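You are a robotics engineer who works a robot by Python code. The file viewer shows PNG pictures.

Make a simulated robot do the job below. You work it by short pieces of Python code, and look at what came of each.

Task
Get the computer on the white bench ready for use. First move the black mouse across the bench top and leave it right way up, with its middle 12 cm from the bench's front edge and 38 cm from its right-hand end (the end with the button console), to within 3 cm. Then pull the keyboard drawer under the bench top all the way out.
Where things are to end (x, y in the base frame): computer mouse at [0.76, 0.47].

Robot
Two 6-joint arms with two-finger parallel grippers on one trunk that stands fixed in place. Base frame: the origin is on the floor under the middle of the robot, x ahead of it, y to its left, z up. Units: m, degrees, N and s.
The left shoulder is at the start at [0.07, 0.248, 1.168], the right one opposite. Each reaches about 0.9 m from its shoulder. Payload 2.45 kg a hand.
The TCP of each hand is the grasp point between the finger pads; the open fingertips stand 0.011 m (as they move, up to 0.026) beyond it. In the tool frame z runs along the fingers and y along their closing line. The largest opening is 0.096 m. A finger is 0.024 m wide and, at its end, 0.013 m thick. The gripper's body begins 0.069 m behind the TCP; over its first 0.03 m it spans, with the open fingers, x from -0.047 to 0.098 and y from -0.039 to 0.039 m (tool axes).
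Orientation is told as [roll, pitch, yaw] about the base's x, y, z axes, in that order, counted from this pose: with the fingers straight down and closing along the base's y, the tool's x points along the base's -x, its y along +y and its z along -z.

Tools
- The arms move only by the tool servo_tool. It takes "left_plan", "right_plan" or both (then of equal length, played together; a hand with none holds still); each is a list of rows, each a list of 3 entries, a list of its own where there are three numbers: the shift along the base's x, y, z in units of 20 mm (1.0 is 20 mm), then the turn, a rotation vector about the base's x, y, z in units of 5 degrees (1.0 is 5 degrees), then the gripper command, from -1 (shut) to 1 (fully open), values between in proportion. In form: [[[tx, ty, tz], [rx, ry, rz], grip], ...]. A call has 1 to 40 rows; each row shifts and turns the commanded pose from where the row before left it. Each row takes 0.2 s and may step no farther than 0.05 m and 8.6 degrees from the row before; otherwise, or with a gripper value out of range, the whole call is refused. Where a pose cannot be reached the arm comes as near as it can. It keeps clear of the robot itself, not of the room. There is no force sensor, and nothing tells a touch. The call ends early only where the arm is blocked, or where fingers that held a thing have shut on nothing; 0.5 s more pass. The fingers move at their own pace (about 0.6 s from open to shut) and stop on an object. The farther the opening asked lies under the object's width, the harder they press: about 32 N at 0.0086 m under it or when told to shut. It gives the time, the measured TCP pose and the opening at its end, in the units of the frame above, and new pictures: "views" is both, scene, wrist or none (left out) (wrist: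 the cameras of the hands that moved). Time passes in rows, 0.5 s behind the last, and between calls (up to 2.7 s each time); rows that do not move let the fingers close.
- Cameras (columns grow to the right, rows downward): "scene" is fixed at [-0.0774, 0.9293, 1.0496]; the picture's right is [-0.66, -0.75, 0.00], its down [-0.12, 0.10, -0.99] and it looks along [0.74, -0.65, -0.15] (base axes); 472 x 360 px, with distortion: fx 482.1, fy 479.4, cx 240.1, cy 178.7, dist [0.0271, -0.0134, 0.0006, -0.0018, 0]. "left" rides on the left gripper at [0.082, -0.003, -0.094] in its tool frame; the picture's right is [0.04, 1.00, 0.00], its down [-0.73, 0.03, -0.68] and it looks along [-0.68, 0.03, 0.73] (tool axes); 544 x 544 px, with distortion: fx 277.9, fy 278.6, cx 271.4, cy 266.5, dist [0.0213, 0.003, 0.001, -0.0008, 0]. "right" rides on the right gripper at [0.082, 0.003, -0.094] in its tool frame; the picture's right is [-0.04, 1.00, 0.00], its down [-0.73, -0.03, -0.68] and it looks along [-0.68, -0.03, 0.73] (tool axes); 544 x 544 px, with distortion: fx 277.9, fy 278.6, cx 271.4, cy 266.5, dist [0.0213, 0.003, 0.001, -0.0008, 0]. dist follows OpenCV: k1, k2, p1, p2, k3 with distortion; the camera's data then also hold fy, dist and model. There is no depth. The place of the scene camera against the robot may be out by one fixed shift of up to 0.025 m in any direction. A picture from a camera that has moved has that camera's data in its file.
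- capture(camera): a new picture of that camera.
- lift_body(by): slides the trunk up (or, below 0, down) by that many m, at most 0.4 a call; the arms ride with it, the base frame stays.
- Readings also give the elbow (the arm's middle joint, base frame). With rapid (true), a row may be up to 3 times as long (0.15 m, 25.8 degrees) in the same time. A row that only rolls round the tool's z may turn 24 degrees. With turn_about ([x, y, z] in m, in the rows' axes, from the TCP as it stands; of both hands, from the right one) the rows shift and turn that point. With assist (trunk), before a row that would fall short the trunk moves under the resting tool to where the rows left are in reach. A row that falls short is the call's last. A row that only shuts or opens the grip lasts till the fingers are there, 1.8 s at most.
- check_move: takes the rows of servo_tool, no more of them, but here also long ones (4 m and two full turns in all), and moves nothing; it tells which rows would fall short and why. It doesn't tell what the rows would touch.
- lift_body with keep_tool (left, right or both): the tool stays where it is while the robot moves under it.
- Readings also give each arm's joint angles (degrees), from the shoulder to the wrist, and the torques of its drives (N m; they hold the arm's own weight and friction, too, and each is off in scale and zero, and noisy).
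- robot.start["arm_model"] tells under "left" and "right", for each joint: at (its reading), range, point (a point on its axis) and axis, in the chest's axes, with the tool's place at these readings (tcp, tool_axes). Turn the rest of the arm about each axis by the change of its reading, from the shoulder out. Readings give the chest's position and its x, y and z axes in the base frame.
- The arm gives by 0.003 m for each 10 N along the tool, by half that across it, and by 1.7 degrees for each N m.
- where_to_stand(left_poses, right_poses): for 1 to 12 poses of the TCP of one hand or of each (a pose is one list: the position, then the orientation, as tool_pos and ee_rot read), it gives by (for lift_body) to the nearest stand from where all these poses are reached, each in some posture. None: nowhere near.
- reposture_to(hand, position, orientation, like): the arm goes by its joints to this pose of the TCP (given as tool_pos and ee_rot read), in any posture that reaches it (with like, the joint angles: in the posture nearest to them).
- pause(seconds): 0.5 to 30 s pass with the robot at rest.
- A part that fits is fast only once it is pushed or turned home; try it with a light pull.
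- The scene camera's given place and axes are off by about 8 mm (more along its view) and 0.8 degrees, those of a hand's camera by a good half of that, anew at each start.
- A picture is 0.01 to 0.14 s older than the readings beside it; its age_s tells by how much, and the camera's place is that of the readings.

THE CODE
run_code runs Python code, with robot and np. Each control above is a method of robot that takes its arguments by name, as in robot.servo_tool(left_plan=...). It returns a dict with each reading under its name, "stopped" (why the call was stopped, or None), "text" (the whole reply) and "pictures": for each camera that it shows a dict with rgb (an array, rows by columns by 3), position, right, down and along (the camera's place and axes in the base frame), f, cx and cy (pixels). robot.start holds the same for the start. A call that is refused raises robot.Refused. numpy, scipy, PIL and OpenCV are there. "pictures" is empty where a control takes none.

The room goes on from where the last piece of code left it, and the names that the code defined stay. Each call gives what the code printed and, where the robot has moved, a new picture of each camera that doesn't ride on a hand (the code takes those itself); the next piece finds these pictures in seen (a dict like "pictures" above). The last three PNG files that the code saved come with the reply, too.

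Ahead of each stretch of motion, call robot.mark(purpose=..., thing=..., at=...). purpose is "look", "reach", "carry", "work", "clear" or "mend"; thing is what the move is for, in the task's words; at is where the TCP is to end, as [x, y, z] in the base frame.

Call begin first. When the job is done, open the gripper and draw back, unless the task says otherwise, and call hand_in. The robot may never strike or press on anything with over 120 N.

Request:
begin()

```text
The code runs in /workdir/runs/start0.
time: 0.0
left_tool_pos: [0.6801, 0.2486, 1.0658]
left_ee_rot: [0.0, 0.0, -0.1]
left_opening: 0.0959
left_joint angles: [129.5, 0.0, 0.0, 65.1, 0.0, -64.1, 0.0]
left_joint torques: [16.77, 0.43, 0.4, -5.78, -0.04, -0.21, 0.05]
left_elbow: [0.3783, 0.2487, 1.3818]
right_tool_pos: [0.6802, -0.2478, 1.01]
right_ee_rot: [-0.1, 0.2, -0.1]
right_opening: 0.0959
right_joint angles: [125.4, 0.0, 0.0, 67.6, 0.0, -57.5, 0.0]
right_joint torques: [20.0, -1.58, 2.84, -10.82, 0.03, -0.08, 0.13]
right_elbow: [0.3927, -0.248, 1.3585]
trunk travel left (down, up): [-0.652, 0.188]
chest position: [0.0054, -0.0009, 1.1678]
chest axes: [[1.0, 0.0, -0.0049], [0.0, 1.0, 0.0], [0.0049, 0.0, 1.0]]
at 0 s; pictures: scene
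```

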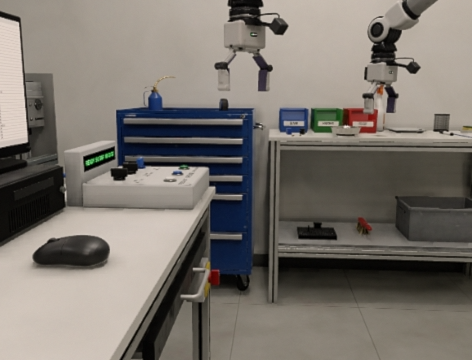

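```python
from PIL import Image
import cv2, json
print(robot.start.keys())
print(robot.start['arm_model'])
def save(p,name,scale=2):
    im=Image.fromarray(p['rgb']); im=im.resize((im.width*scale,im.height*scale),Image.LANCZOS); im.save(name)
P={}
for c in ['scene','left','right']:
    r=robot.capture(camera=c)
    p=r['pictures'][c]; P[c]=p
    print(c,{k:v for k,v in p.items() if k!='rgb'})
    save(p,c+'0.png',3 if c=='scene' else 2)
```

```text
dict_keys(['stopped', 'text', 'time', 'left_tool_pos', 'left_ee_rot', 'left_opening', 'left_joint angles', 'left_joint torques', 'left_elbow', 'right_tool_pos', 'right_ee_rot', 'right_opening', 'right_joint angles', 'right_joint torques', 'right_elbow', 'trunk travel left (down, up)', 'chest position', 'chest axes', 'pictures', 'arm_model'])
{'left': {'at': [129.49, 0.0, 0.0, 65.09, -0.01, -64.12, 0.02], 'range': [[-66.0, 170.0], [-23.0, 147.0], [0.0, 0.0], [2.0, 144.0], [-164.0, 164.0], [-115.0, 115.0], [-172.0, 172.0]], 'point': [[0.0642, 0.1759, 0.0006], [0.0642, 0.2482, 0.0006], [0.1509, 0.2482, 0.0727], [0.3729, 0.2482, 0.2172], [0.4762, 0.2482, 0.2026], [0.6675, 0.2482, 0.1121], [0.668, 0.2482, 0.0571]], 'axis': [[0.0, -1.0, 0.0], [-0.6397, 0.0, 0.7686], [0.0, 0.0, 0.0], [0.0, 1.0, 0.0], [-0.9039, 0.0, 0.4277], [-0.0001, -1.0, -0.0003], [-0.0097, -0.0003, 1.0]], 'slides': [False, False, False, False, False, False, False], 'tcp': [0.6695, 0.2482, -0.0945], 'tool_axes': [[-1.0, -0.0003, -0.0097], [-0.0003, 1.0, 0.0003], [0.0097, 0.0003, -1.0]]}, 'right': {'at': [125.37, 0.01, 0.0, 67.63, 0.0, -57.53, 0.0], 'range': [[-66.0, 170.0], [-23.0, 147.0], [0.0, 0.0], [2.0, 144.0], [-164.0, 164.0], [-115.0, 115.0], [-172.0, 172.0]], 'point': [[0.0642, -0.1759, 0.0006], [0.0642, -0.2483, 0.0006], [0.1558, -0.2483, 0.0663], [0.3876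, -0.2483, 0.1945], [0.4885, -0.2483, 0.168], [0.668, -0.2483, 0.0559], [0.6685, -0.2483, 0.0009]], 'axis': [[0.0, -1.0, 0.0], [0.5829, 0.0, -0.8125], [0.0, 0.0, 0.0], [0.0001, 1.0, 0.0001], [0.8483, 0.0, -0.5295], [0.0, -1.0, 0.0], [0.0087, 0.0, -1.0]], 'slides': [False, False, False, False, False, False, False], 'tcp': [0.6698, -0.2483, -0.1506], 'tool_axes': [[-1.0, 0.0, -0.0087], [0.0, 1.0, 0.0], [0.0087, 0.0, -1.0]]}}
scene {'position': array([-0.0774,  0.9293,  1.0496]), 'right': array([-0.6605, -0.7508,  0.    ]), 'down': array([-0.1163,  0.1023, -0.9879]), 'along': array([ 0.7418, -0.6525, -0.1549]), 'f': 482.1, 'cx': 240.1, 'cy': 178.7, 'fy': 479.4, 'dist': array([ 0.0271, -0.0134,  0.0006, -0.0018,  0.    ]), 'model': 'radial', 'age_s': 0.062}
left {'position': array([0.598 , 0.2442, 1.1595]), 'right': array([-4.040e-02,  9.992e-01, -2.000e-04]), 'down': array([0.7328, 0.0298, 0.6799]), 'along': array([ 0.6793,  0.0273, -0.7333]), 'f': 277.9, 'cx': 271.4, 'cy': 266.5, 'fy': 278.6, 'dist': array([ 0.0213,  0.003 ,  0.001 , -0.0008,  0.    ]), 'model': 'radial', 'age_s': 0.022}
right {'position': array([ 0.5977, -0.244 ,  1.1023]), 'right': array([4.070e-02, 9.992e-01, 4.000e-04]), 'down': array([ 0.7329, -0.0301,  0.6796]), 'along': array([ 0.6791, -0.0273, -0.7335]), 'f': 277.9, 'cx': 271.4, 'cy': 266.5, 'fy': 278.6, 'dist': array([ 0.0213,  0.003 ,  0.001 , -0.0008,  0.    ]), 'model': 'radial', 'age_s': 0.034}
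at 0 s; pictures: scene0.png, left0.png, right0.png
```

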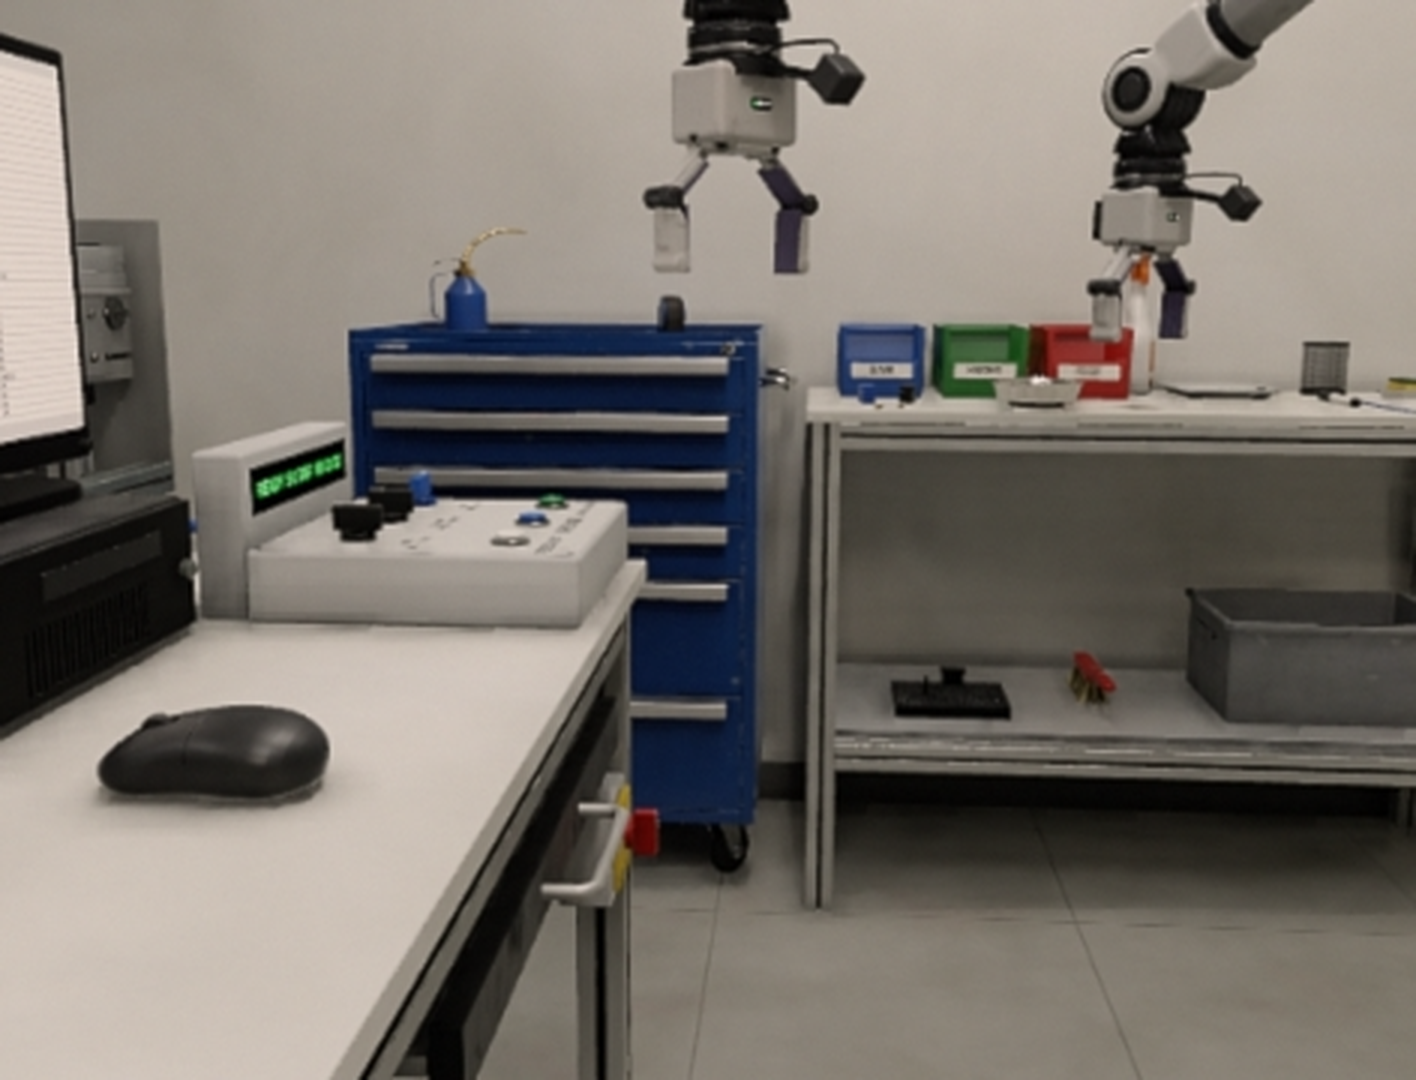

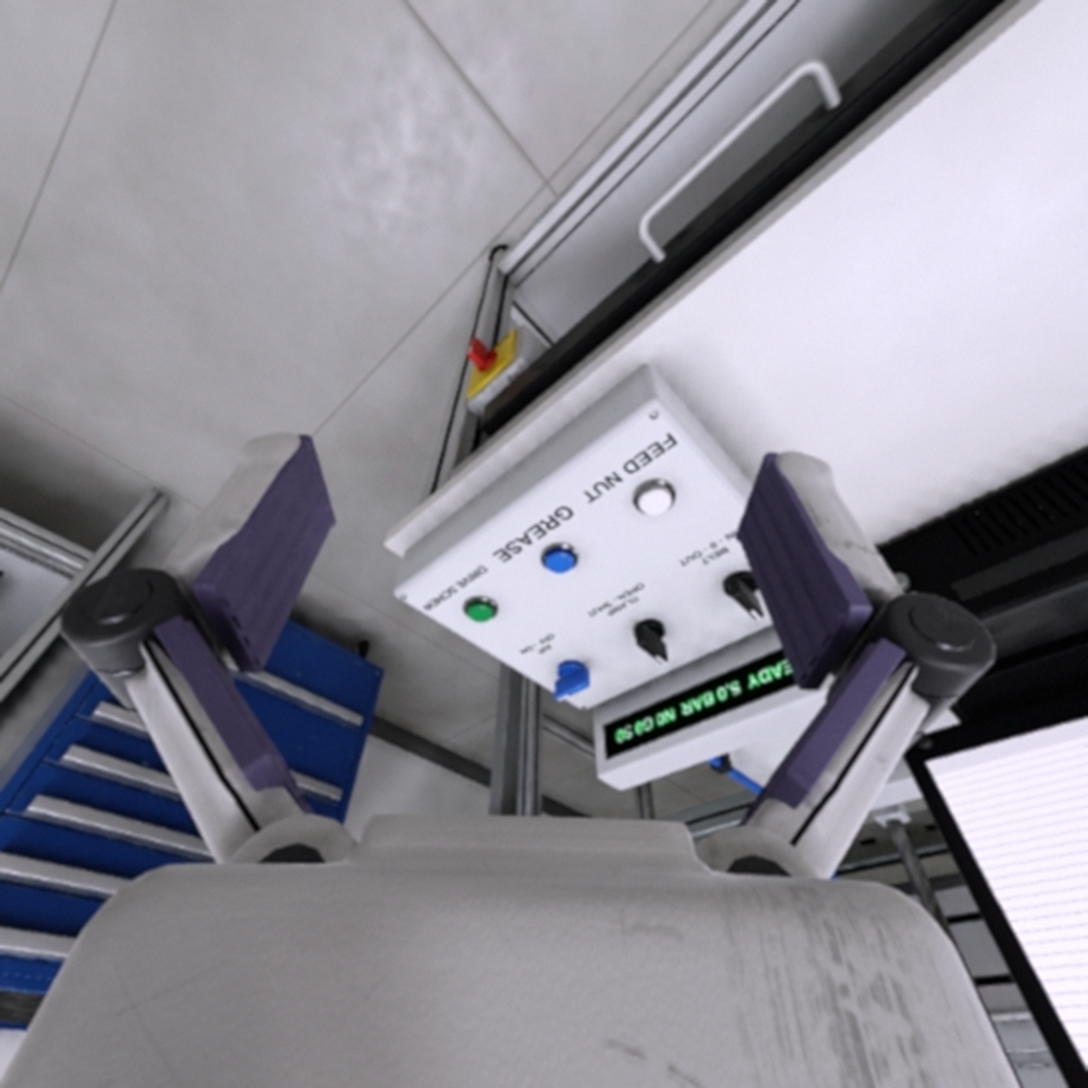

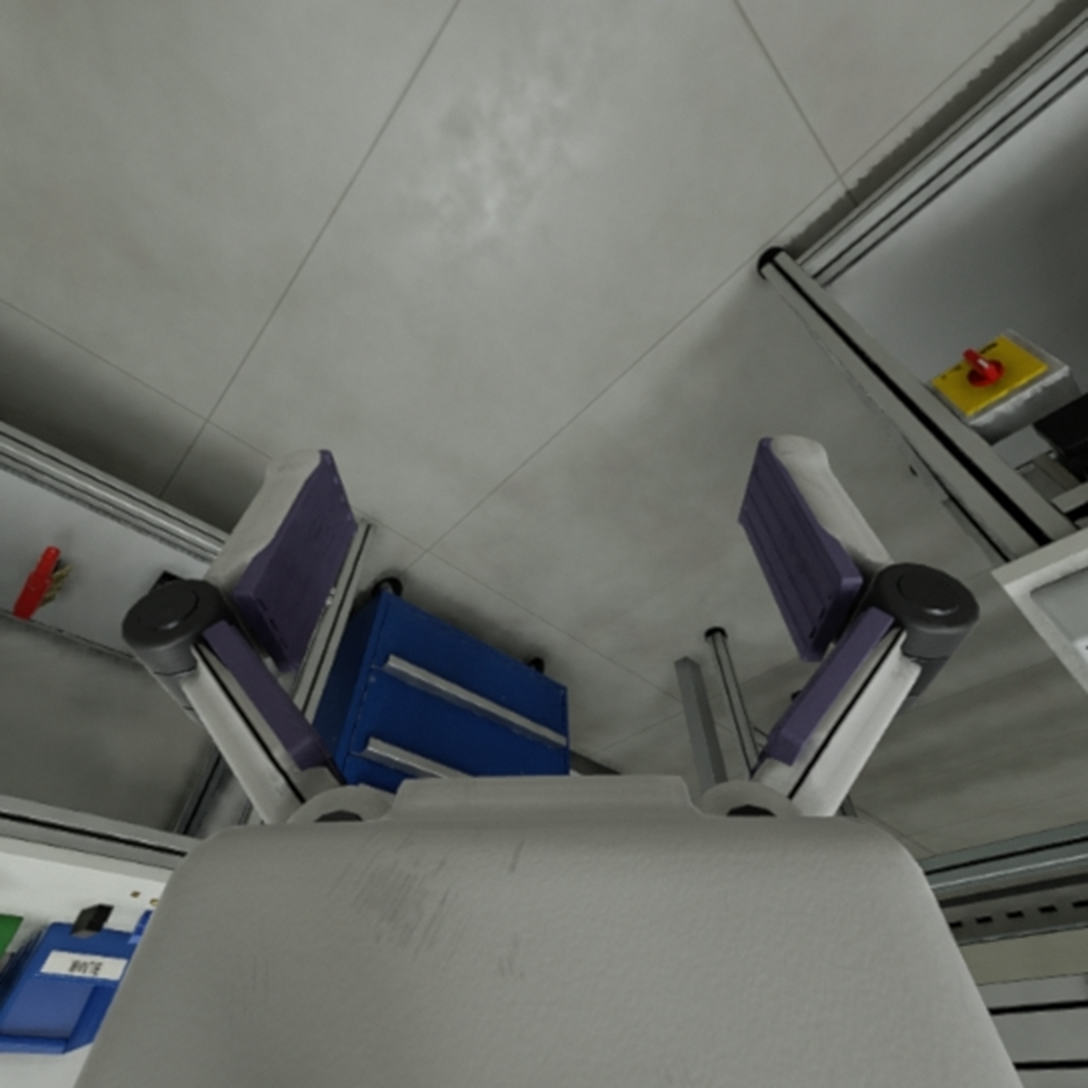

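```python
def K(p): return np.array([[p['f'],0,p['cx']],[0,p['fy'],p['cy']],[0,0,1]])
def Rc(p): return np.array([p['right'],p['down'],p['along']])
def ray(p,uv,s=1):
    uv=(np.array(uv,float)+0.5)/s-0.5
    n=cv2.undistortPoints(uv.reshape(1,1,2),K(p),np.array(p['dist'])).ravel()
    d=Rc(p).T@np.array([n[0],n[1],1]); return np.array(p['position']),d/np.linalg.norm(d)
def proj(p,X,s=1):
    X=np.atleast_2d(X).astype(float)
    c=(X-p['position'])@Rc(p).T
    uv,_=cv2.projectPoints(c,np.zeros(3),np.zeros(3),K(p),np.array(p['dist']))
    return (uv.reshape(-1,2)+0.5)*s-0.5
def tri(*rays):
    A=np.zeros((3,3));b=np.zeros(3)
    for o,d in rays:
        M=np.eye(3)-np.outer(d,d);A+=M;b+=M@o
    X=np.linalg.solve(A,b)
    return X,[np.linalg.norm(np.cross(X-o,d)) for o,d in rays]
def onz(p,uv,z,s=1):
    o,d=ray(p,uv,s); return o+d*(z-o[2])/d[2]
def crop(p,box,name,scale=6):
    im=Image.fromarray(p['rgb']).crop(box); im=im.resize((im.width*scale,im.height*scale),Image.BICUBIC); im.save(name)
np.set_printoptions(precision=4,suppress=True)
S=P['scene'];L=P['left'];Rr=P['right']
for n,a,b in [('green',(552,501),(480,609)),('blue',(533,518),(560,558)),('white',(510,540),(655,497)),('hnear',(545,890),(836,103)),('hfar',(580,808),(660,258)),('conscorner',(580,560),(648,365)),('benchcorner',(645,561),(385,543))]:
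    print(n,*tri(ray(S,a,3),ray(L,b,2)))
print(tri(ray(L,(385,543),2),ray(Rr,(993,571),2),ray(S,(645,561),3)))
print(tri(ray(L,(478,348),2),ray(Rr,(972,355),2)))
crop(S,(20,215,140,285),'a.png',9)
crop(S,(150,170,240,330),'b.png',7)
crop(L,(290,10,450,150),'c.png',7)
```

```text
green [0.9475 0.2134 0.8818] [np.float64(0.00857776775641214), np.float64(0.008577767756412117)]
blue [0.8899 0.2729 0.879 ] [np.float64(0.007810418329688848), np.float64(0.007810418329688839)]
white [0.8334 0.3327 0.8743] [np.float64(0.0069992159877222595), np.float64(0.006999215987722238)]
hnear [0.638  0.4427 0.6902] [np.float64(0.002831760902157831), np.float64(0.0028317609021576494)]
hfar [0.7361 0.3438 0.6939] [np.float64(0.00393660067198625), np.float64(0.0039366006719862)]
conscorner [0.7499 0.3197 0.8663] [np.float64(0.014124148005304277), np.float64(0.01412414800530402)]
benchcorner [0.93   0.1282 0.8242] [np.float64(0.005341058876834559), np.float64(0.005341058876834557)]
(array([0.9476, 0.1126, 0.8044]), [np.float64(0.005506188844083318), np.float64(0.017246625685277878), np.float64(0.01851333941375027)])
(array([0.8727, 0.1819, 0.5589]), [np.float64(0.000996720054710418), np.float64(0.0009967200547102947)])
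at 0 s; pictures: a.png, b.png, c.png
```

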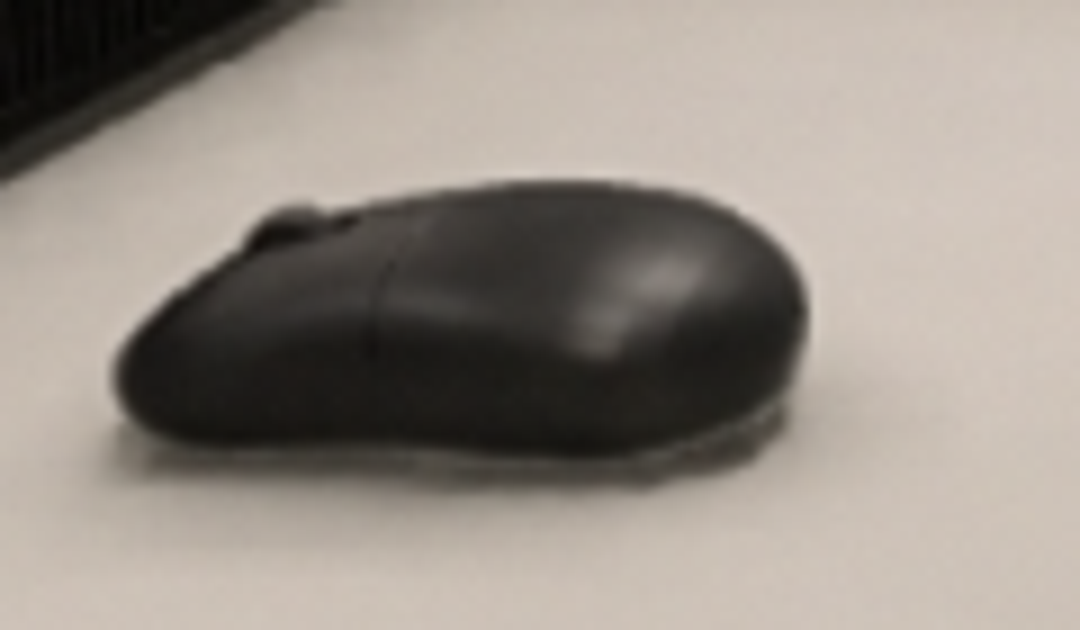

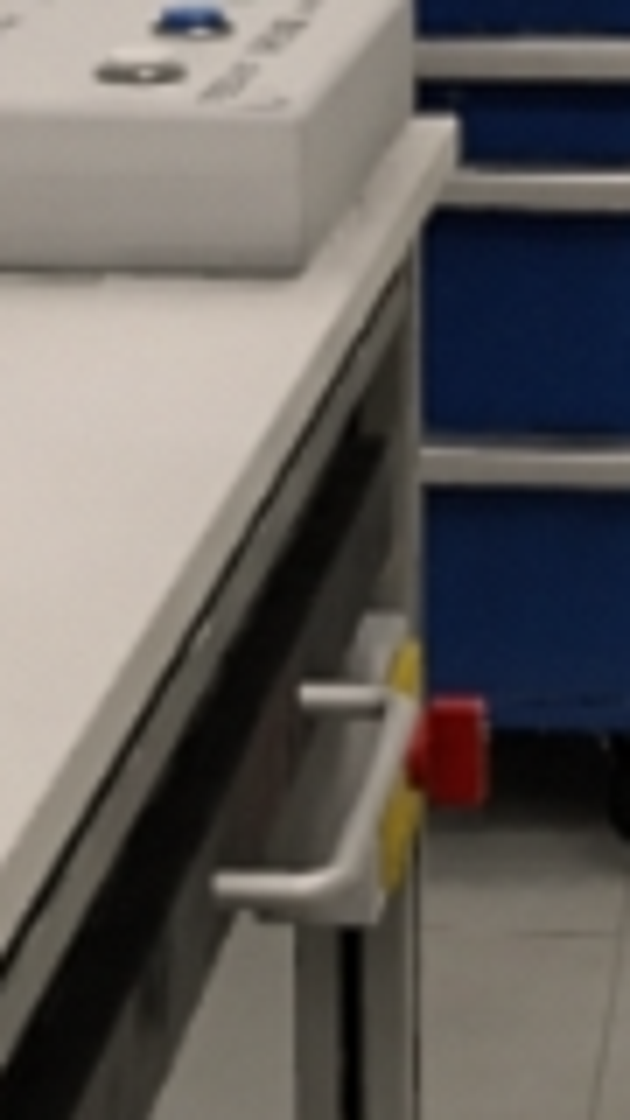

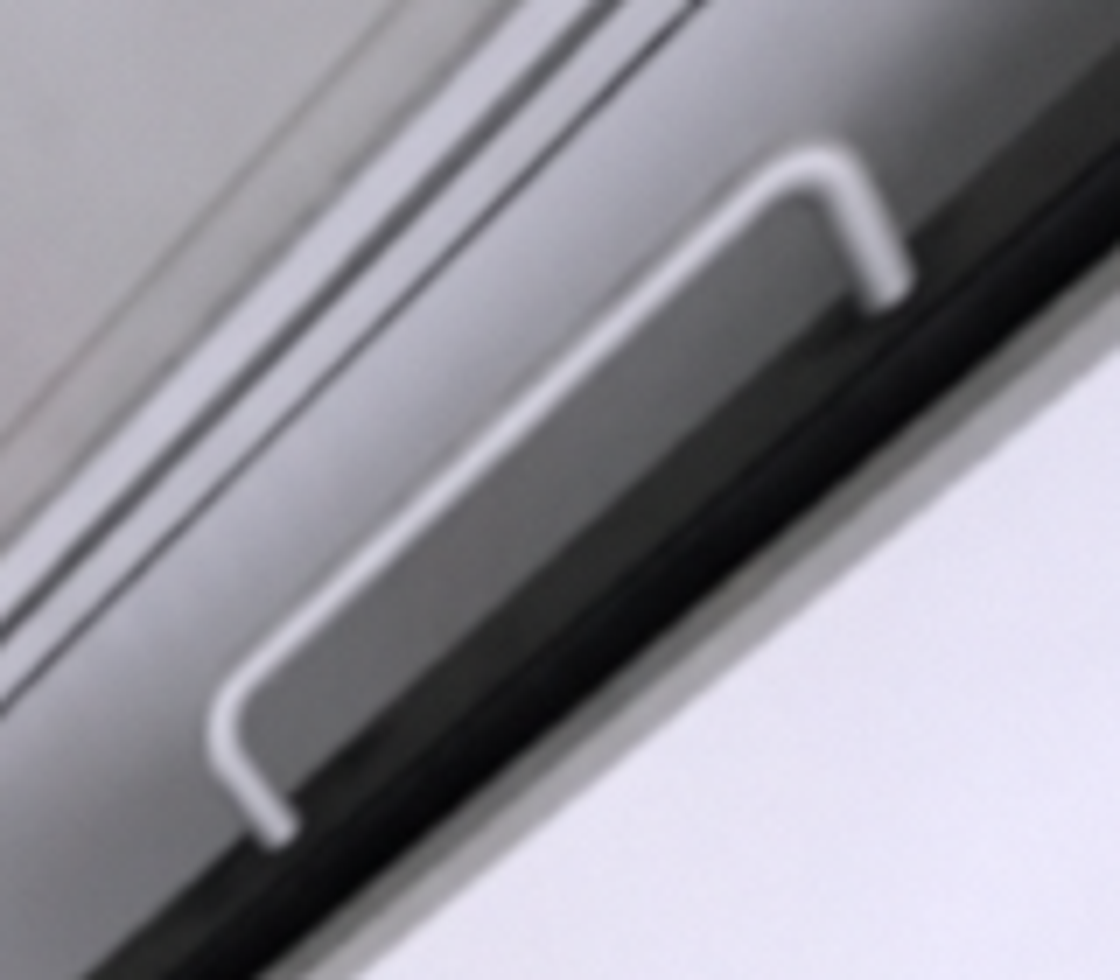

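```python
st=robot.start
for h in ['left','right']:
    t=np.array(st[h+'_tool_pos'])
    for s in (1,-1):
        print(h,s,proj(S,t+[0,s*0.0545,-0.011],3))
crop(S,(205,40,285,100),'a.png',12)
crop(S,(350,70,410,120),'b.png',14)
crop(L,(180,160,400,380),'c.png',5)
```

```text
left 1 [[676.1901 303.6838]]
left -1 [[793.0379 304.2778]]
right 1 [[1101.8033  368.0686]]
right -1 [[1168.5071  365.0757]]
at 0 s; pictures: a.png, b.png, c.png
```

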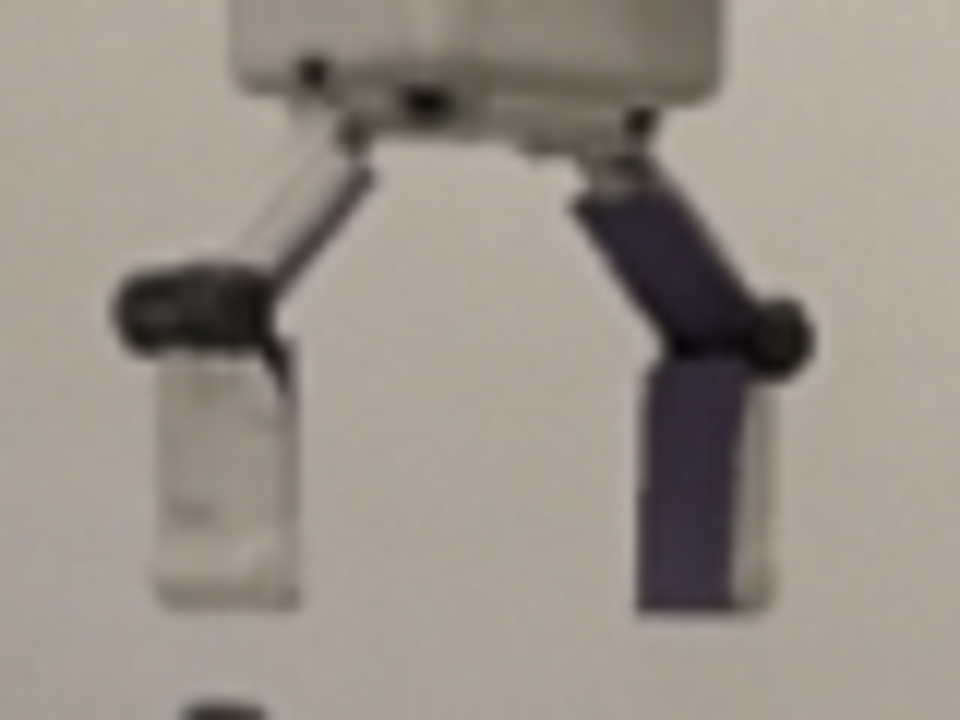

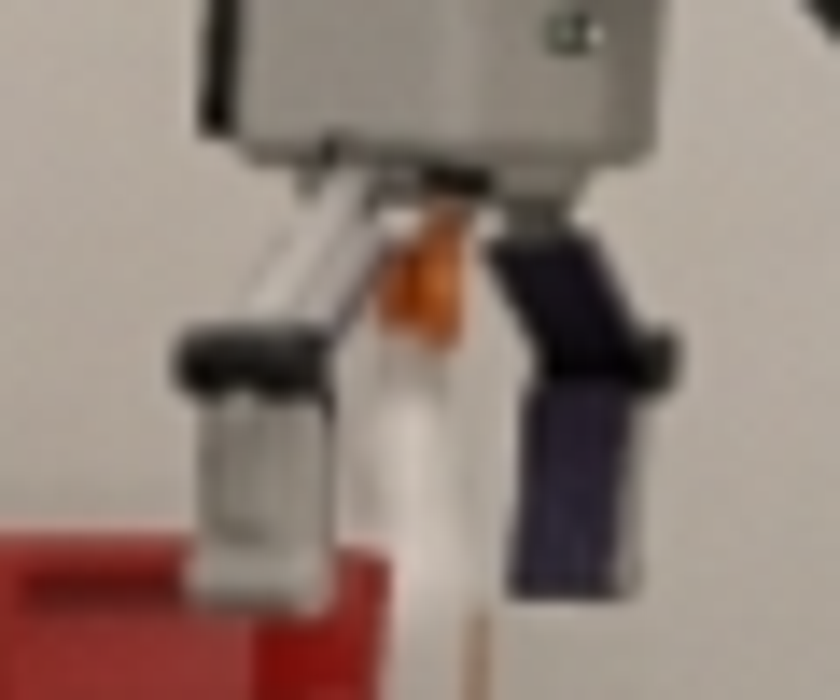

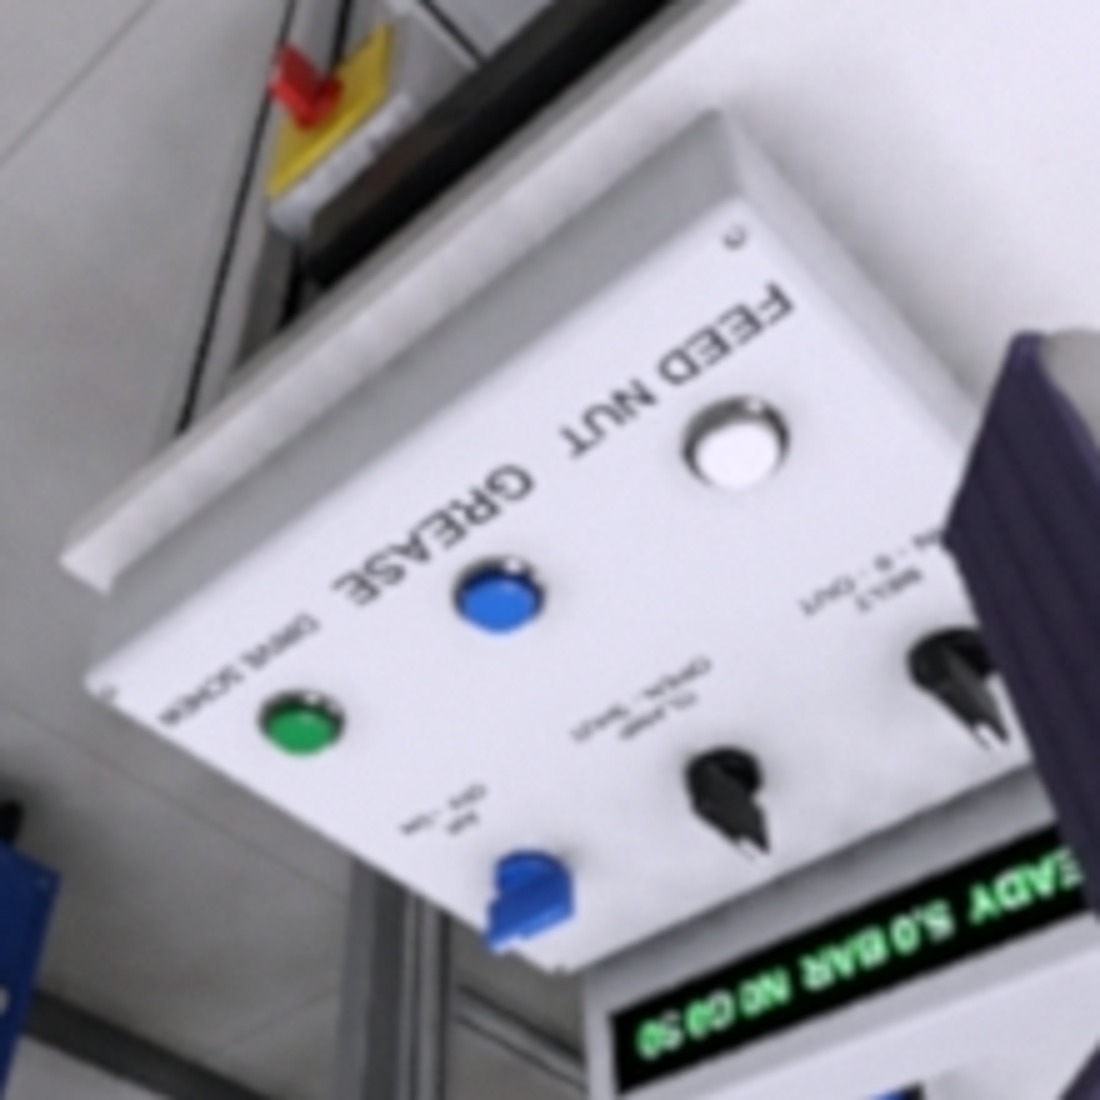

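```python
from scipy.optimize import least_squares
from scipy.spatial.transform import Rotation as Ro
def cc(box,sc,xy): return np.array(box[:2])+(np.array(xy)+0.5)/sc-0.5
def s3(xy): return cc((0,0),3,xy)
def s2(xy): return cc((0,0),2,xy)
def lc(xy): return cc((180,160),5,xy)
def hb(xy): return cc((150,170),7,xy)
def hc(xy): return cc((290,10),7,xy)
def adj(p,x):
    q=dict(p); R=Ro.from_rotvec(x[3:]).as_matrix()
    q['position']=p['position']+x[:3]
    for k in ('right','down','along'): q[k]=R@p[k]
    return q
tl=np.array(st['left_tool_pos']);tr=np.array(st['right_tool_pos'])
known=[(tl+[0,.0545,-.011],(223.5,90.2)),(tl+[0,-.0545,-.011],(263.5,90.5)),(tr+[0,.0545,-.011],(368.1,113.1)),(tr+[0,-.0545,-.011],(390.5,112.2))]
obs={'green':{'S':s3((552,499)),'L':lc((301,730))},
'blue':{'S':s3((533,516)),'L':lc((498,605))},
'white':{'S':s3((510,536)),'L':lc((737,455))},
'cbot':{'S':hb((302,272)),'L':lc((720,110))},
'ctop':{'S':hb((302,118)),'L':lc((742,200))},
'cfar':{'S':s3((626,503)),'L':lc((85,685))},
'btop':{'S':hb((458,118)),'L':lc((105,592))},
'bbot':{'S':hb((458,165)),'L':lc((62,560)),'R':s2((993,571))},
'hnear':{'S':hb((215,885)),'L':hc((893,295))},
'hfar':{'S':hb((302,697)),'L':hc((285,840))},
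'shelfleg':{'S':s3((820,908)),'L':s2((160,492)),'R':s2((365,523))},
}
names=list(obs); cams={'S':S,'L':L,'R':Rr}
X0=np.array([tri(*[ray(cams[c],uv) for c,uv in obs[n].items()])[0] for n in names])
def res(x):
    C={c:adj(cams[c],x[6*i:6*i+6]) for i,c in enumerate('SLR')}
    r=list(x[:3]/0.014)+list(x[3:6]/0.01)+list(x[6:9]/0.003)+list(x[9:12]/0.006)+list(x[12:15]/0.003)+list(x[15:18]/0.006)
    for X,uv in known: r+=list((proj(C['S'],X)[0]-uv)/0.7)
    for n,X in zip(names,x[18:].reshape(-1,3)):
        for c,uv in obs[n].items(): r+=list((proj(C[c],X)[0]-uv)/0.8)
        if n=='shelfleg': r.append(X[2]/0.005)
    return np.array(r)
sol=least_squares(res,np.r_[np.zeros(18),X0.ravel()],loss='soft_l1')
print(sol.x[:18].reshape(3,6)); print(np.round(res(sol.x),1))
for n,X in zip(names,sol.x[18:].reshape(-1,3)): print(n,X)
S2=adj(S,sol.x[:6]);L2=adj(L,sol.x[6:12])
```

```text
[[ 0.0097 -0.0126 -0.0074  0.0082  0.0114  0.0007]
 [-0.0026  0.0025 -0.001  -0.0062  0.0001 -0.0044]
 [ 0.0043 -0.0008 -0.0003  0.0074 -0.0021 -0.0007]]
[ 0.7 -0.9 -0.5  0.8  1.1  0.1 -0.9  0.8 -0.3 -1.   0.  -0.7  1.4 -0.3
 -0.1  1.2 -0.3 -0.1  0.1 -0.1 -0.2  0.2 -0.1  0.1  0.1  0.1  0.7  0.4
  0.3  0.4  0.4  0.2  0.2  0.2 -0.  -0.  -0.  -0.  -0.2 -0.1 -0.1 -0.1
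 -0.2 -0.1 -0.1 -0.1  0.4  0.2  0.2  0.2 -7.8 -0.5 -0.5 -0.6 -0.3 -3.8
  0.3 -1.8 -0.3  0.3  0.4  0.1  0.2  0.2 -0.  -0.  -0.  -0.   0.2  0.4
 -0.8  0.7  0.8 -0.1 -0.1]
green [0.9616 0.2055 0.8621]
blue [0.8998 0.2679 0.8612]
white [0.8384 0.3307 0.8602]
cbot [0.7654 0.3214 0.8022]
ctop [0.7653 0.3205 0.8508]
cfar [0.9517 0.1332 0.8533]
btop [0.9596 0.1276 0.8004]
bbot [0.9537 0.1115 0.788 ]
hnear [0.6359 0.4436 0.6776]
hfar [0.7365 0.3439 0.6773]
shelfleg [ 1.5651 -0.7445 -0.0006]
at 0 s; pictures: none, as the robot has not moved
```

```python
obs['btop']={'S':hb((458,118)),'L':lc((62,560))}
obs['bbot']={'S':hb((458,165)),'L':lc((72,528)),'R':s2((993,571))}
sol=least_squares(res,sol.x,loss='soft_l1')
print(sol.x[:18].reshape(3,6)); print(np.round(res(sol.x),1))
for n,X in zip(names,sol.x[18:].reshape(-1,3)): print(n,X)
S2=adj(S,sol.x[:6]);L2=adj(L,sol.x[6:12])
zt=0.802
for uv in [(330,1078),(645,561),(480,830)]: print('edge',onz(S2,uv,zt,3))
for uv in [(1040,0),(385,543)]: print('edgeL',onz(L2,uv,zt,2))
m=lambda xy: cc((20,215),9,xy)
for xy,z in [((115,380),0.012),((808,310),0.018),((570,180),0.038),((290,210),0.033),((200,450),0.004),((600,460),0.004),((400,450),0.004)]:
    print(xy,onz(S2,m(xy),zt+z))
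print('pc',onz(S2,(195,628),zt,3),onz(S2,(0,738),zt,3),onz(L2,(880,545),zt,2),onz(L2,(1087,447),zt,2))
print('mon', tri(ray(S2,(82,428),3),ray(L2,(925,762),2)))
```

```text
[[ 0.0118 -0.0124 -0.0075  0.0088  0.0106 -0.0008]
 [-0.0005  0.0013 -0.0003 -0.0072 -0.0007 -0.0039]
 [ 0.001  -0.0003 -0.0016  0.0013 -0.0016  0.0047]]
[ 0.8 -0.9 -0.5  0.9  1.1 -0.1 -0.2  0.4 -0.1 -1.2 -0.1 -0.7  0.3 -0.1
 -0.5  0.2 -0.3  0.8  0.1  0.  -0.1  0.3 -0.2  0.  -0.   0.1  0.4  0.3
  0.2  0.2  0.1  0.1  0.   0.1 -0.2 -0.2 -0.1 -0.1 -0.4 -0.2 -0.2 -0.2
 -0.4 -0.2 -0.1 -0.2  0.1  0.   0.   0.1  0.1  0.   0.   0.1  0.1 -0.8
  0.4 -0.1 -0.2 -0.1  0.5  0.2  0.2  0.2 -0.1 -0.  -0.  -0.   0.   0.3
 -0.8  0.1  0.7  0.2 -0.1]
green [0.9644 0.204  0.8626]
blue [0.9025 0.2664 0.8617]
white [0.841  0.3293 0.8605]
cbot [0.768  0.32   0.8023]
ctop [0.7679 0.3192 0.851 ]
cfar [0.9547 0.1315 0.8536]
btop [0.95   0.1129 0.7994]
bbot [0.9493 0.1136 0.7827]
hnear [0.6384 0.4424 0.6773]
hfar [0.7393 0.3425 0.677 ]
shelfleg [ 1.5674 -0.7471 -0.0007]
edge [0.3234 0.7341 0.802 ]
edge [0.9376 0.1243 0.802 ]
edge [0.4709 0.5885 0.802 ]
edgeL [0.5902 0.4678 0.802 ]
edgeL [0.9465 0.1144 0.802 ]
(115, 380) [0.6312 0.6994 0.814 ]
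(808, 310) [0.5737 0.6094 0.82  ]
(570, 180) [0.6056 0.6345 0.84  ]
(290, 210) [0.6358 0.6689 0.835 ]
(200, 450) [0.612  0.6934 0.806 ]
(600, 460) [0.5658 0.6488 0.806 ]
(400, 450) [0.5911 0.6702 0.806 ]
pc [0.9456 0.5283 0.802 ] [0.7598 0.708  0.802 ] [0.9296 0.5522 0.802 ] [0.823  0.6571 0.802 ]
mon (array([1.0316, 0.5688, 0.9451]), [np.float64(0.0025983980609679985), np.float64(0.002598398060967801)])
at 0 s; pictures: none, as the robot has not moved
```

```python
AM=st['arm_model']
R0=np.diag([-1.,1,-1])
def Rof(rpy): return Ro.from_euler('xyz',rpy,degrees=True).as_matrix()@R0
def rpyof(R): return Ro.from_matrix(R@R0.T).as_euler('xyz',degrees=True)
def fk(h,q,chest):
    m=AM[h]; R=np.eye(3);t=np.zeros(3);pts=[]
    for i in range(7):
        a=np.array(m['axis'][i]);p=np.array(m['point'][i]); pts.append(R@p+t+chest)
        if np.linalg.norm(a)<.5: continue
        Ri=Ro.from_rotvec(a/np.linalg.norm(a)*np.radians(q[i]-m['at'][i])).as_matrix()
        t=t+R@(p-Ri@p); R=R@Ri
    return R@np.array(m['tcp'])+t+chest,R@np.array(m['tool_axes']).T,pts
def ik(h,pos,R,chest,q0=None):
    m=AM[h]; q0=np.array(m['at'] if q0 is None else q0,float); idx=[0,1,3,4,5,6]
    rg=np.array(m['range'])[idx]
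    def f(x):
        q=q0.copy();q[idx]=x; p,Rr_,_=fk(h,q,chest)
        return np.r_[(p-pos)*10,Ro.from_matrix(Rr_@R.T).as_rotvec()]
    s=least_squares(f,np.clip(q0[idx],rg[:,0]+.01,rg[:,1]-.01),bounds=(rg[:,0],rg[:,1]))
    q=q0.copy();q[idx]=s.x; return q,np.linalg.norm(s.fun)
ch=np.array(st['chest position'])
nrm=np.array([1,1,0])/2**.5; ed=np.array([-1,1,0])/2**.5; up=np.array([0,0,1.])
def Rhandle(el,sgn):
    z=nrm*np.cos(np.radians(el))-up*np.sin(np.radians(el)); x=sgn*ed; return np.c_[x,np.cross(z,x),z]
H=np.array([.664,.368,.677])
for dz in (0,-0.1,-0.2):
    print('dz',dz); c=ch+[0,0,dz]
    for tilt in (15,20,25):
        q=None
        for p in ([.603,.655,.92],[.603,.655,.82],[.763,.468,.87],[.763,.468,.82]):
            q,e=ik('left',np.array(p),Rof([0,-tilt,45]),c,q); print(' tilt',tilt,p,np.round(q),round(e,3))
    qm=q
    for el in (0,20,35,50):
      for sgn in (1,-1):
        q=qm
        out=[]
        for d in (0,.1,.2,.3,.4):
            q,e=ik('left',H-d*nrm,Rhandle(el,sgn),c,q); 
            if d in (0,.2,.4): out.append((np.round(q).astype(int).tolist(),round(float(e),3)))
        print(' el',el,sgn,out)
```

```text
dz 0
 tilt 15 [0.603, 0.655, 0.92] [120.  43.   0.  63. -34. -40.  28.] 0.0
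 tilt 15 [0.603, 0.655, 0.82] [105.  40.   0.  56. -21. -32.  21.] 0.0
 tilt 15 [0.763, 0.468, 0.87] [ 90.  16.   0.  19.  -9. -58.  33.] 0.0
 tilt 15 [0.763, 0.468, 0.82] [ 82.  15.   0.  10.  -6. -57.  33.] 0.032
 tilt 20 [0.603, 0.655, 0.92] [123.  44.   0.  69. -45. -33.  38.] 0.0
 tilt 20 [0.603, 0.655, 0.82] [107.  41.   0.  62. -32. -24.  31.] 0.0
 tilt 20 [0.763, 0.468, 0.87] [ 97.  15.   0.  35. -16. -45.  39.] 0.0
 tilt 20 [0.763, 0.468, 0.82] [ 89.  15.   0.  26. -13. -46.  38.] 0.0
 tilt 25 [0.603, 0.655, 0.92] [125.  45.   0.  74. -59. -28.  51.] 0.0
 tilt 25 [0.603, 0.655, 0.82] [109.  41.   0.  68. -51. -18.  49.] 0.0
 tilt 25 [0.763, 0.468, 0.87] [100.  15.   0.  44. -25. -37.  48.] 0.0
 tilt 25 [0.763, 0.468, 0.82] [ 93.  14.   0.  37. -23. -36.  47.] 0.0
 el 0 1 [([61, -2, 0, 41, -131, -77, 74], 0.0), ([64, -19, 0, 69, -118, -99, 89], 0.0), ([53, -23, 0, 82, -143, -115, 95], 0.79)]
 el 0 -1 [([61, -2, 0, 41, 49, 77, 74], 0.0), ([64, -19, 0, 69, 62, 99, 89], 0.0), ([53, -23, 0, 82, 37, 115, 95], 0.791)]
 el 20 1 [([75, -2, 0, 62, -129, -62, 79], 0.0), ([77, -21, 0, 85, -115, -77, 95], 0.0), ([58, -23, 0, 95, -150, -115, 106], 0.797)]
 el 20 -1 [([75, -2, 0, 62, 51, 62, 79], 0.0), ([77, -21, 0, 85, 65, 77, 95], 0.0), ([58, -23, 0, 95, 30, 115, 106], 0.797)]
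 el 35 1 [([82, 0, 0, 69, -126, -46, 76], 0.0), ([85, -21, 0, 93, -118, -60, 97], 0.0), ([70, -23, 0, 112, -162, -99, 124], 0.82)]
 el 35 -1 [([82, 0, 0, 69, 54, 46, 76], 0.0), ([85, -21, 0, 93, 62, 60, 97], 0.0), ([70, -23, 0, 112, 18, 99, 124], 0.82)]
 el 50 1 [([87, 3, 0, 69, -116, -29, 64], 0.0), ([91, -18, 0, 97, -123, -42, 98], 0.0), ([77, -23, 0, 116, -164, -85, 134], 0.776)]
 el 50 -1 [([87, 3, 0, 69, 64, 29, 64], 0.0), ([91, -18, 0, 97, 57, 42, 98], 0.0), ([88, -23, 0, 120, 3, 62, 146], 0.719)]
dz -0.1
 tilt 15 [0.603, 0.655, 0.92] [132.  43.   0.  62. -38. -51.  29.] 0.0
 tilt 15 [0.603, 0.655, 0.82] [120.  43.   0.  63. -34. -40.  28.] 0.0
 tilt 15 [0.763, 0.468, 0.87] [104.  16.   0.  29. -13. -61.  34.] 0.0
 tilt 15 [0.763, 0.468, 0.82] [ 98.  16.   0.  27. -11. -58.  34.] 0.0
 tilt 20 [0.603, 0.655, 0.92] [135.  44.   0.  69. -47. -45.  37.] 0.0
 tilt 20 [0.603, 0.655, 0.82] [123.  44.   0.  69. -45. -33.  38.] 0.0
 tilt 20 [0.763, 0.468, 0.87] [109.  16.   0.  41. -19. -51.  39.] 0.0
 tilt 20 [0.763, 0.468, 0.82] [103.  16.   0.  40. -18. -47.  40.] 0.0
 tilt 25 [0.603, 0.655, 0.92] [137.  45.   0.  74. -58. -40.  46.] 0.0
 tilt 25 [0.603, 0.655, 0.82] [125.  45.   0.  74. -59. -28.  51.] 0.0
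 tilt 25 [0.763, 0.468, 0.87] [112.  15.   0.  49. -27. -43.  46.] 0.0
 tilt 25 [0.763, 0.468, 0.82] [106.  15.   0.  48. -26. -39.  47.] 0.0
 el 0 1 [([81, -3, 0, 71, -132, -84, 83], 0.0), ([80, -23, 0, 91, -113, -100, 98], 0.076), ([77, -23, 0, 122, -162, -115, 107], 1.115)]
 el 0 -1 [([81, -3, 0, 71, 48, 84, 83], 0.0), ([80, -23, 0, 91, 67, 100, 98], 0.076), ([77, -23, 0, 122, 18, 115, 107], 1.115)]
 el 20 1 [([92, -2, 0, 83, -130, -64, 82], 0.0), ([91, -23, 0, 107, -125, -79, 107], 0.206), ([78, -23, 0, 126, -164, -115, 118], 1.023)]
 el 20 -1 [([92, -2, 0, 83, 50, 64, 82], 0.0), ([91, -23, 0, 107, 55, 79, 107], 0.206), ([78, -23, 0, 127, 14, 115, 118], 1.022)]
 el 35 1 [([98, 0, 0, 86, -127, -47, 78], 0.0), ([102, -23, 0, 112, -129, -53, 109], 0.149), ([78, -23, 0, 128, -164, -115, 126], 0.999)]
 el 35 -1 [([98, 0, 0, 86, 53, 47, 78], 0.0), ([102, -23, 0, 112, 51, 53, 109], 0.15), ([89, -23, 0, 134, 4, 98, 133], 0.972)]
 el 50 1 [([102, 4, 0, 84, -116, -29, 63], 0.0), ([108, -23, 0, 111, -123, -36, 102], 0.001), ([105, -23, 0, 134, -13, 60, -23], 0.84)]
 el 50 -1 [([102, 4, 0, 84, 64, 29, 63], 0.0), ([108, -23, 0, 111, 57, 36, 102], 0.001), ([105, -23, 0, 134, -13, 60, 157], 0.84)]
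dz -0.2
 tilt 15 [0.603, 0.655, 0.92] [138.  40.   0.  56. -36. -63.  26.] 0.0
 tilt 15 [0.603, 0.655, 0.82] [132.  43.   0.  62. -38. -51.  29.] 0.0
 tilt 15 [0.763, 0.468, 0.87] [107.  16.   0.  19. -12. -75.  31.] 0.0
 tilt 15 [0.763, 0.468, 0.82] [107.  16.   0.  27. -13. -67.  33.] 0.0
 tilt 20 [0.603, 0.655, 0.92] [142.  41.   0.  63. -44. -57.  32.] 0.0
 tilt 20 [0.603, 0.655, 0.82] [135.  44.   0.  69. -47. -45.  37.] 0.0
 tilt 20 [0.763, 0.468, 0.87] [115.  15.   0.  36. -19. -62.  37.] 0.0
 tilt 20 [0.763, 0.468, 0.82] [113.  16.   0.  40. -19. -56.  38.] 0.0
 tilt 25 [0.603, 0.655, 0.92] [145.  42.   0.  69. -52. -51.  38.] 0.0
 tilt 25 [0.603, 0.655, 0.82] [137.  45.   0.  74. -58. -40.  46.] 0.0
 tilt 25 [0.763, 0.468, 0.87] [119.  15.   0.  46. -25. -53.  42.] 0.0
 tilt 25 [0.763, 0.468, 0.82] [116.  15.   0.  48. -26. -47.  44.] 0.0
 el 0 1 [([96, -4, 0, 89, -131, -85, 85], 0.0), ([91, -23, 0, 109, -120, -108, 105], 0.301), ([93, -23, 0, 141, -164, -115, 114], 1.314)]
 el 0 -1 [([96, -4, 0, 89, 49, 85, 85], 0.0), ([91, -23, 0, 109, 60, 108, 105], 0.301), ([96, -23, 0, 144, 5, 115, 110], 1.268)]
 el 20 1 [([107, -3, 0, 96, -129, -62, 82], 0.0), ([109, -23, 0, 126, -139, -76, 116], 0.377), ([93, -23, 0, 143, -164, -115, 125], 1.229)]
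 el 20 -1 [([107, -3, 0, 96, 51, 62, 82], 0.0), ([109, -23, 0, 126, 41, 76, 116], 0.378), ([95, -23, 0, 144, 3, 115, 121], 1.155)]
 el 35 1 [([113, 0, 0, 97, -125, -45, 74], 0.0), ([121, -23, 0, 126, -142, -43, 117], 0.275), ([92, -23, 0, 144, -164, -115, 132], 1.206)]
 el 35 -1 [([116, 6, 0, 81, -57, -28, 172], 0.539), ([128, -19, 0, 110, -31, -17, 172], 0.692), ([122, -23, 0, 144, -21, 60, 158], 1.09)]
 el 50 1 [([116, 4, 0, 93, -108, -28, 53], 0.0), ([125, -23, 0, 121, -131, -24, 105], 0.103), ([126, -23, 0, 144, -30, 52, -8], 0.911)]
 el 50 -1 [([116, 7, 0, 83, -54, -25, 172], 0.294), ([128, -16, 0, 111, -29, -14, 172], 0.448), ([126, -23, 0, 144, -30, 52, 172], 0.912)]
at 0 s; pictures: none, as the robot has not moved
```

```python
for dz in (-0.1,-0.15,-0.2,-0.25,-0.3,-0.35):
    print('dz',dz); c=ch+[0,0,dz]
    for el in (0,15,30,45):
      for sgn in (1,):
        q=np.array([80,-20,0,30,30,-30,0.])
        out=[]
        for d in (0,.1,.2,.3,.4):
            q,e=ik('right',H-d*nrm,Rhandle(el,sgn),c,q); 
            if d in (0,.2,.4): out.append((np.round(q).astype(int).tolist(),round(float(e),3)))
        print(' el',el,sgn,out)
for el in (0,20,40):
  for sgn in (1,-1):
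    poses=[list(H-d*nrm)+list(rpyof(Rhandle(el,sgn))) for d in (0,.1,.2,.3)]
    print(el,sgn,'R',robot.where_to_stand(right_poses=poses)['text'],'| L',robot.where_to_stand(left_poses=poses)['text'])
```

```text
dz -0.1
 el 0 1 [([58, -23, 0, 7, 102, -53, -42], 1.6), ([41, -23, 0, 2, 118, -74, -67], 0.675), ([22, -23, 0, 2, 140, -111, -93], 1.004)]
 el 15 1 [([59, -23, 0, 6, 97, -51, -34], 1.603), ([43, -23, 0, 2, 112, -70, -58], 0.823), ([21, -23, 0, 2, 141, -109, -94], 1.236)]
 el 30 1 [([60, -23, 0, 6, 92, -50, -24], 1.635), ([49, -23, 0, 2, 95, -65, -34], 0.971), ([21, -23, 0, 2, 143, -106, -96], 1.469)]
 el 45 1 [([61, -23, 0, 6, 87, -49, -14], 1.692), ([57, -23, 0, 2, 67, -67, 6], 1.04), ([58, -23, 0, 2, 36, -103, 33], 1.624)]
dz -0.15
 el 0 1 [([61, -23, 0, 6, 100, -56, -38], 1.574), ([45, -23, 0, 2, 115, -79, -64], 0.834), ([26, -23, 0, 2, 136, -115, -90], 1.209)]
 el 15 1 [([62, -23, 0, 6, 96, -54, -29], 1.584), ([47, -23, 0, 2, 109, -76, -52], 0.979), ([26, -23, 0, 2, 136, -114, -90], 1.435)]
 el 30 1 [([63, -23, 0, 6, 91, -53, -19], 1.62), ([55, -23, 0, 2, 86, -72, -19], 1.107), ([25, -23, 0, 2, 137, -112, -89], 1.666)]
 el 45 1 [([65, -23, 0, 6, 85, -53, -8], 1.68), ([62, -23, 0, 2, 65, -75, 12], 1.151), ([62, -23, 0, 2, 40, -110, 34], 1.737)]
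dz -0.2
 el 0 1 [([65, -23, 0, 5, 99, -59, -34], 1.571), ([50, -23, 0, 2, 112, -84, -59], 0.991), ([32, -23, 0, 2, 130, -115, -85], 1.449)]
 el 15 1 [([66, -23, 0, 5, 94, -58, -24], 1.586), ([53, -23, 0, 2, 104, -81, -44], 1.127), ([32, -23, 0, 2, 130, -115, -83], 1.649)]
 el 30 1 [([67, -23, 0, 5, 89, -57, -14], 1.625), ([62, -23, 0, 2, 80, -79, -7], 1.224), ([32, -23, 0, 2, 129, -115, -79], 1.864)]
 el 45 1 [([69, -23, 0, 5, 84, -57, -2], 1.685), ([67, -23, 0, 2, 65, -81, 19], 1.248), ([66, -23, 0, 2, 45, -115, 36], 1.846)]
dz -0.25
 el 0 1 [([69, -23, 0, 5, 98, -61, -30], 1.584), ([55, -23, 0, 2, 109, -88, -52], 1.141), ([38, -23, 0, 2, 125, -115, -79], 1.699)]
 el 15 1 [([70, -23, 0, 5, 93, -60, -19], 1.601), ([59, -23, 0, 2, 99, -85, -34], 1.259), ([39, -23, 0, 2, 124, -115, -74], 1.875)]
 el 30 1 [([71, -23, 0, 5, 87, -60, -8], 1.641), ([68, -23, 0, 2, 76, -84, 2], 1.324), ([67, -23, 0, 2, 58, -115, 15], 2.037)]
 el 45 1 [([73, -23, 0, 5, 82, -60, 4], 1.7), ([73, -23, 0, 2, 65, -87, 25], 1.332), ([115, -23, 0, 126, 117, -86, -76], 0.935)]
dz -0.3
 el 0 1 [([73, -23, 0, 4, 96, -64, -25], 1.605), ([61, -23, 0, 2, 106, -91, -45], 1.276), ([46, -23, 0, 2, 120, -115, -71], 1.937)]
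 el 15 1 [([74, -23, 0, 4, 91, -63, -13], 1.624), ([67, -23, 0, 2, 93, -88, -21], 1.371), ([47, -23, 0, 2, 116, -115, -60], 2.089)]
 el 30 1 [([76, -23, 0, 4, 86, -63, -2], 1.662), ([75, -23, 0, 2, 74, -89, 11], 1.404), ([119, -23, 0, 131, 118, -96, -84], 0.906)]
 el 45 1 [([77, -23, 0, 4, 81, -63, 10], 1.718), ([78, -23, 0, 2, 65, -91, 31], 1.397), ([124, -23, 0, 129, 113, -86, -69], 0.986)]
dz -0.35
 el 0 1 [([77, -23, 0, 4, 95, -65, -19], 1.629), ([68, -23, 0, 2, 103, -93, -36], 1.391), ([55, -23, 0, 2, 115, -115, -60], 2.147)]
 el 15 1 [([79, -23, 0, 4, 90, -65, -7], 1.646), ([75, -23, 0, 2, 87, -91, -7], 1.456), ([60, -23, 0, 2, 102, -115, -37], 2.269)]
 el 30 1 [([80, -23, 0, 4, 84, -65, 5], 1.682), ([81, -23, 0, 2, 73, -93, 20], 1.462), ([129, -23, 0, 134, 115, -94, -76], 0.952)]
 el 45 1 [([82, -23, 0, 4, 79, -66, 16], 1.735), ([84, -23, 0, 2, 65, -95, 38], 1.441), ([134, -23, 0, 132, 108, -85, -60], 1.021)]
0 1 R by: None | L by: None
0 -1 R by: None | L by: None
20 1 R by: None | L by: None
20 -1 R by: None | L by: None
40 1 R by: None | L by: None
40 -1 R by: None | L by: None
at 0 s; pictures: scene
```

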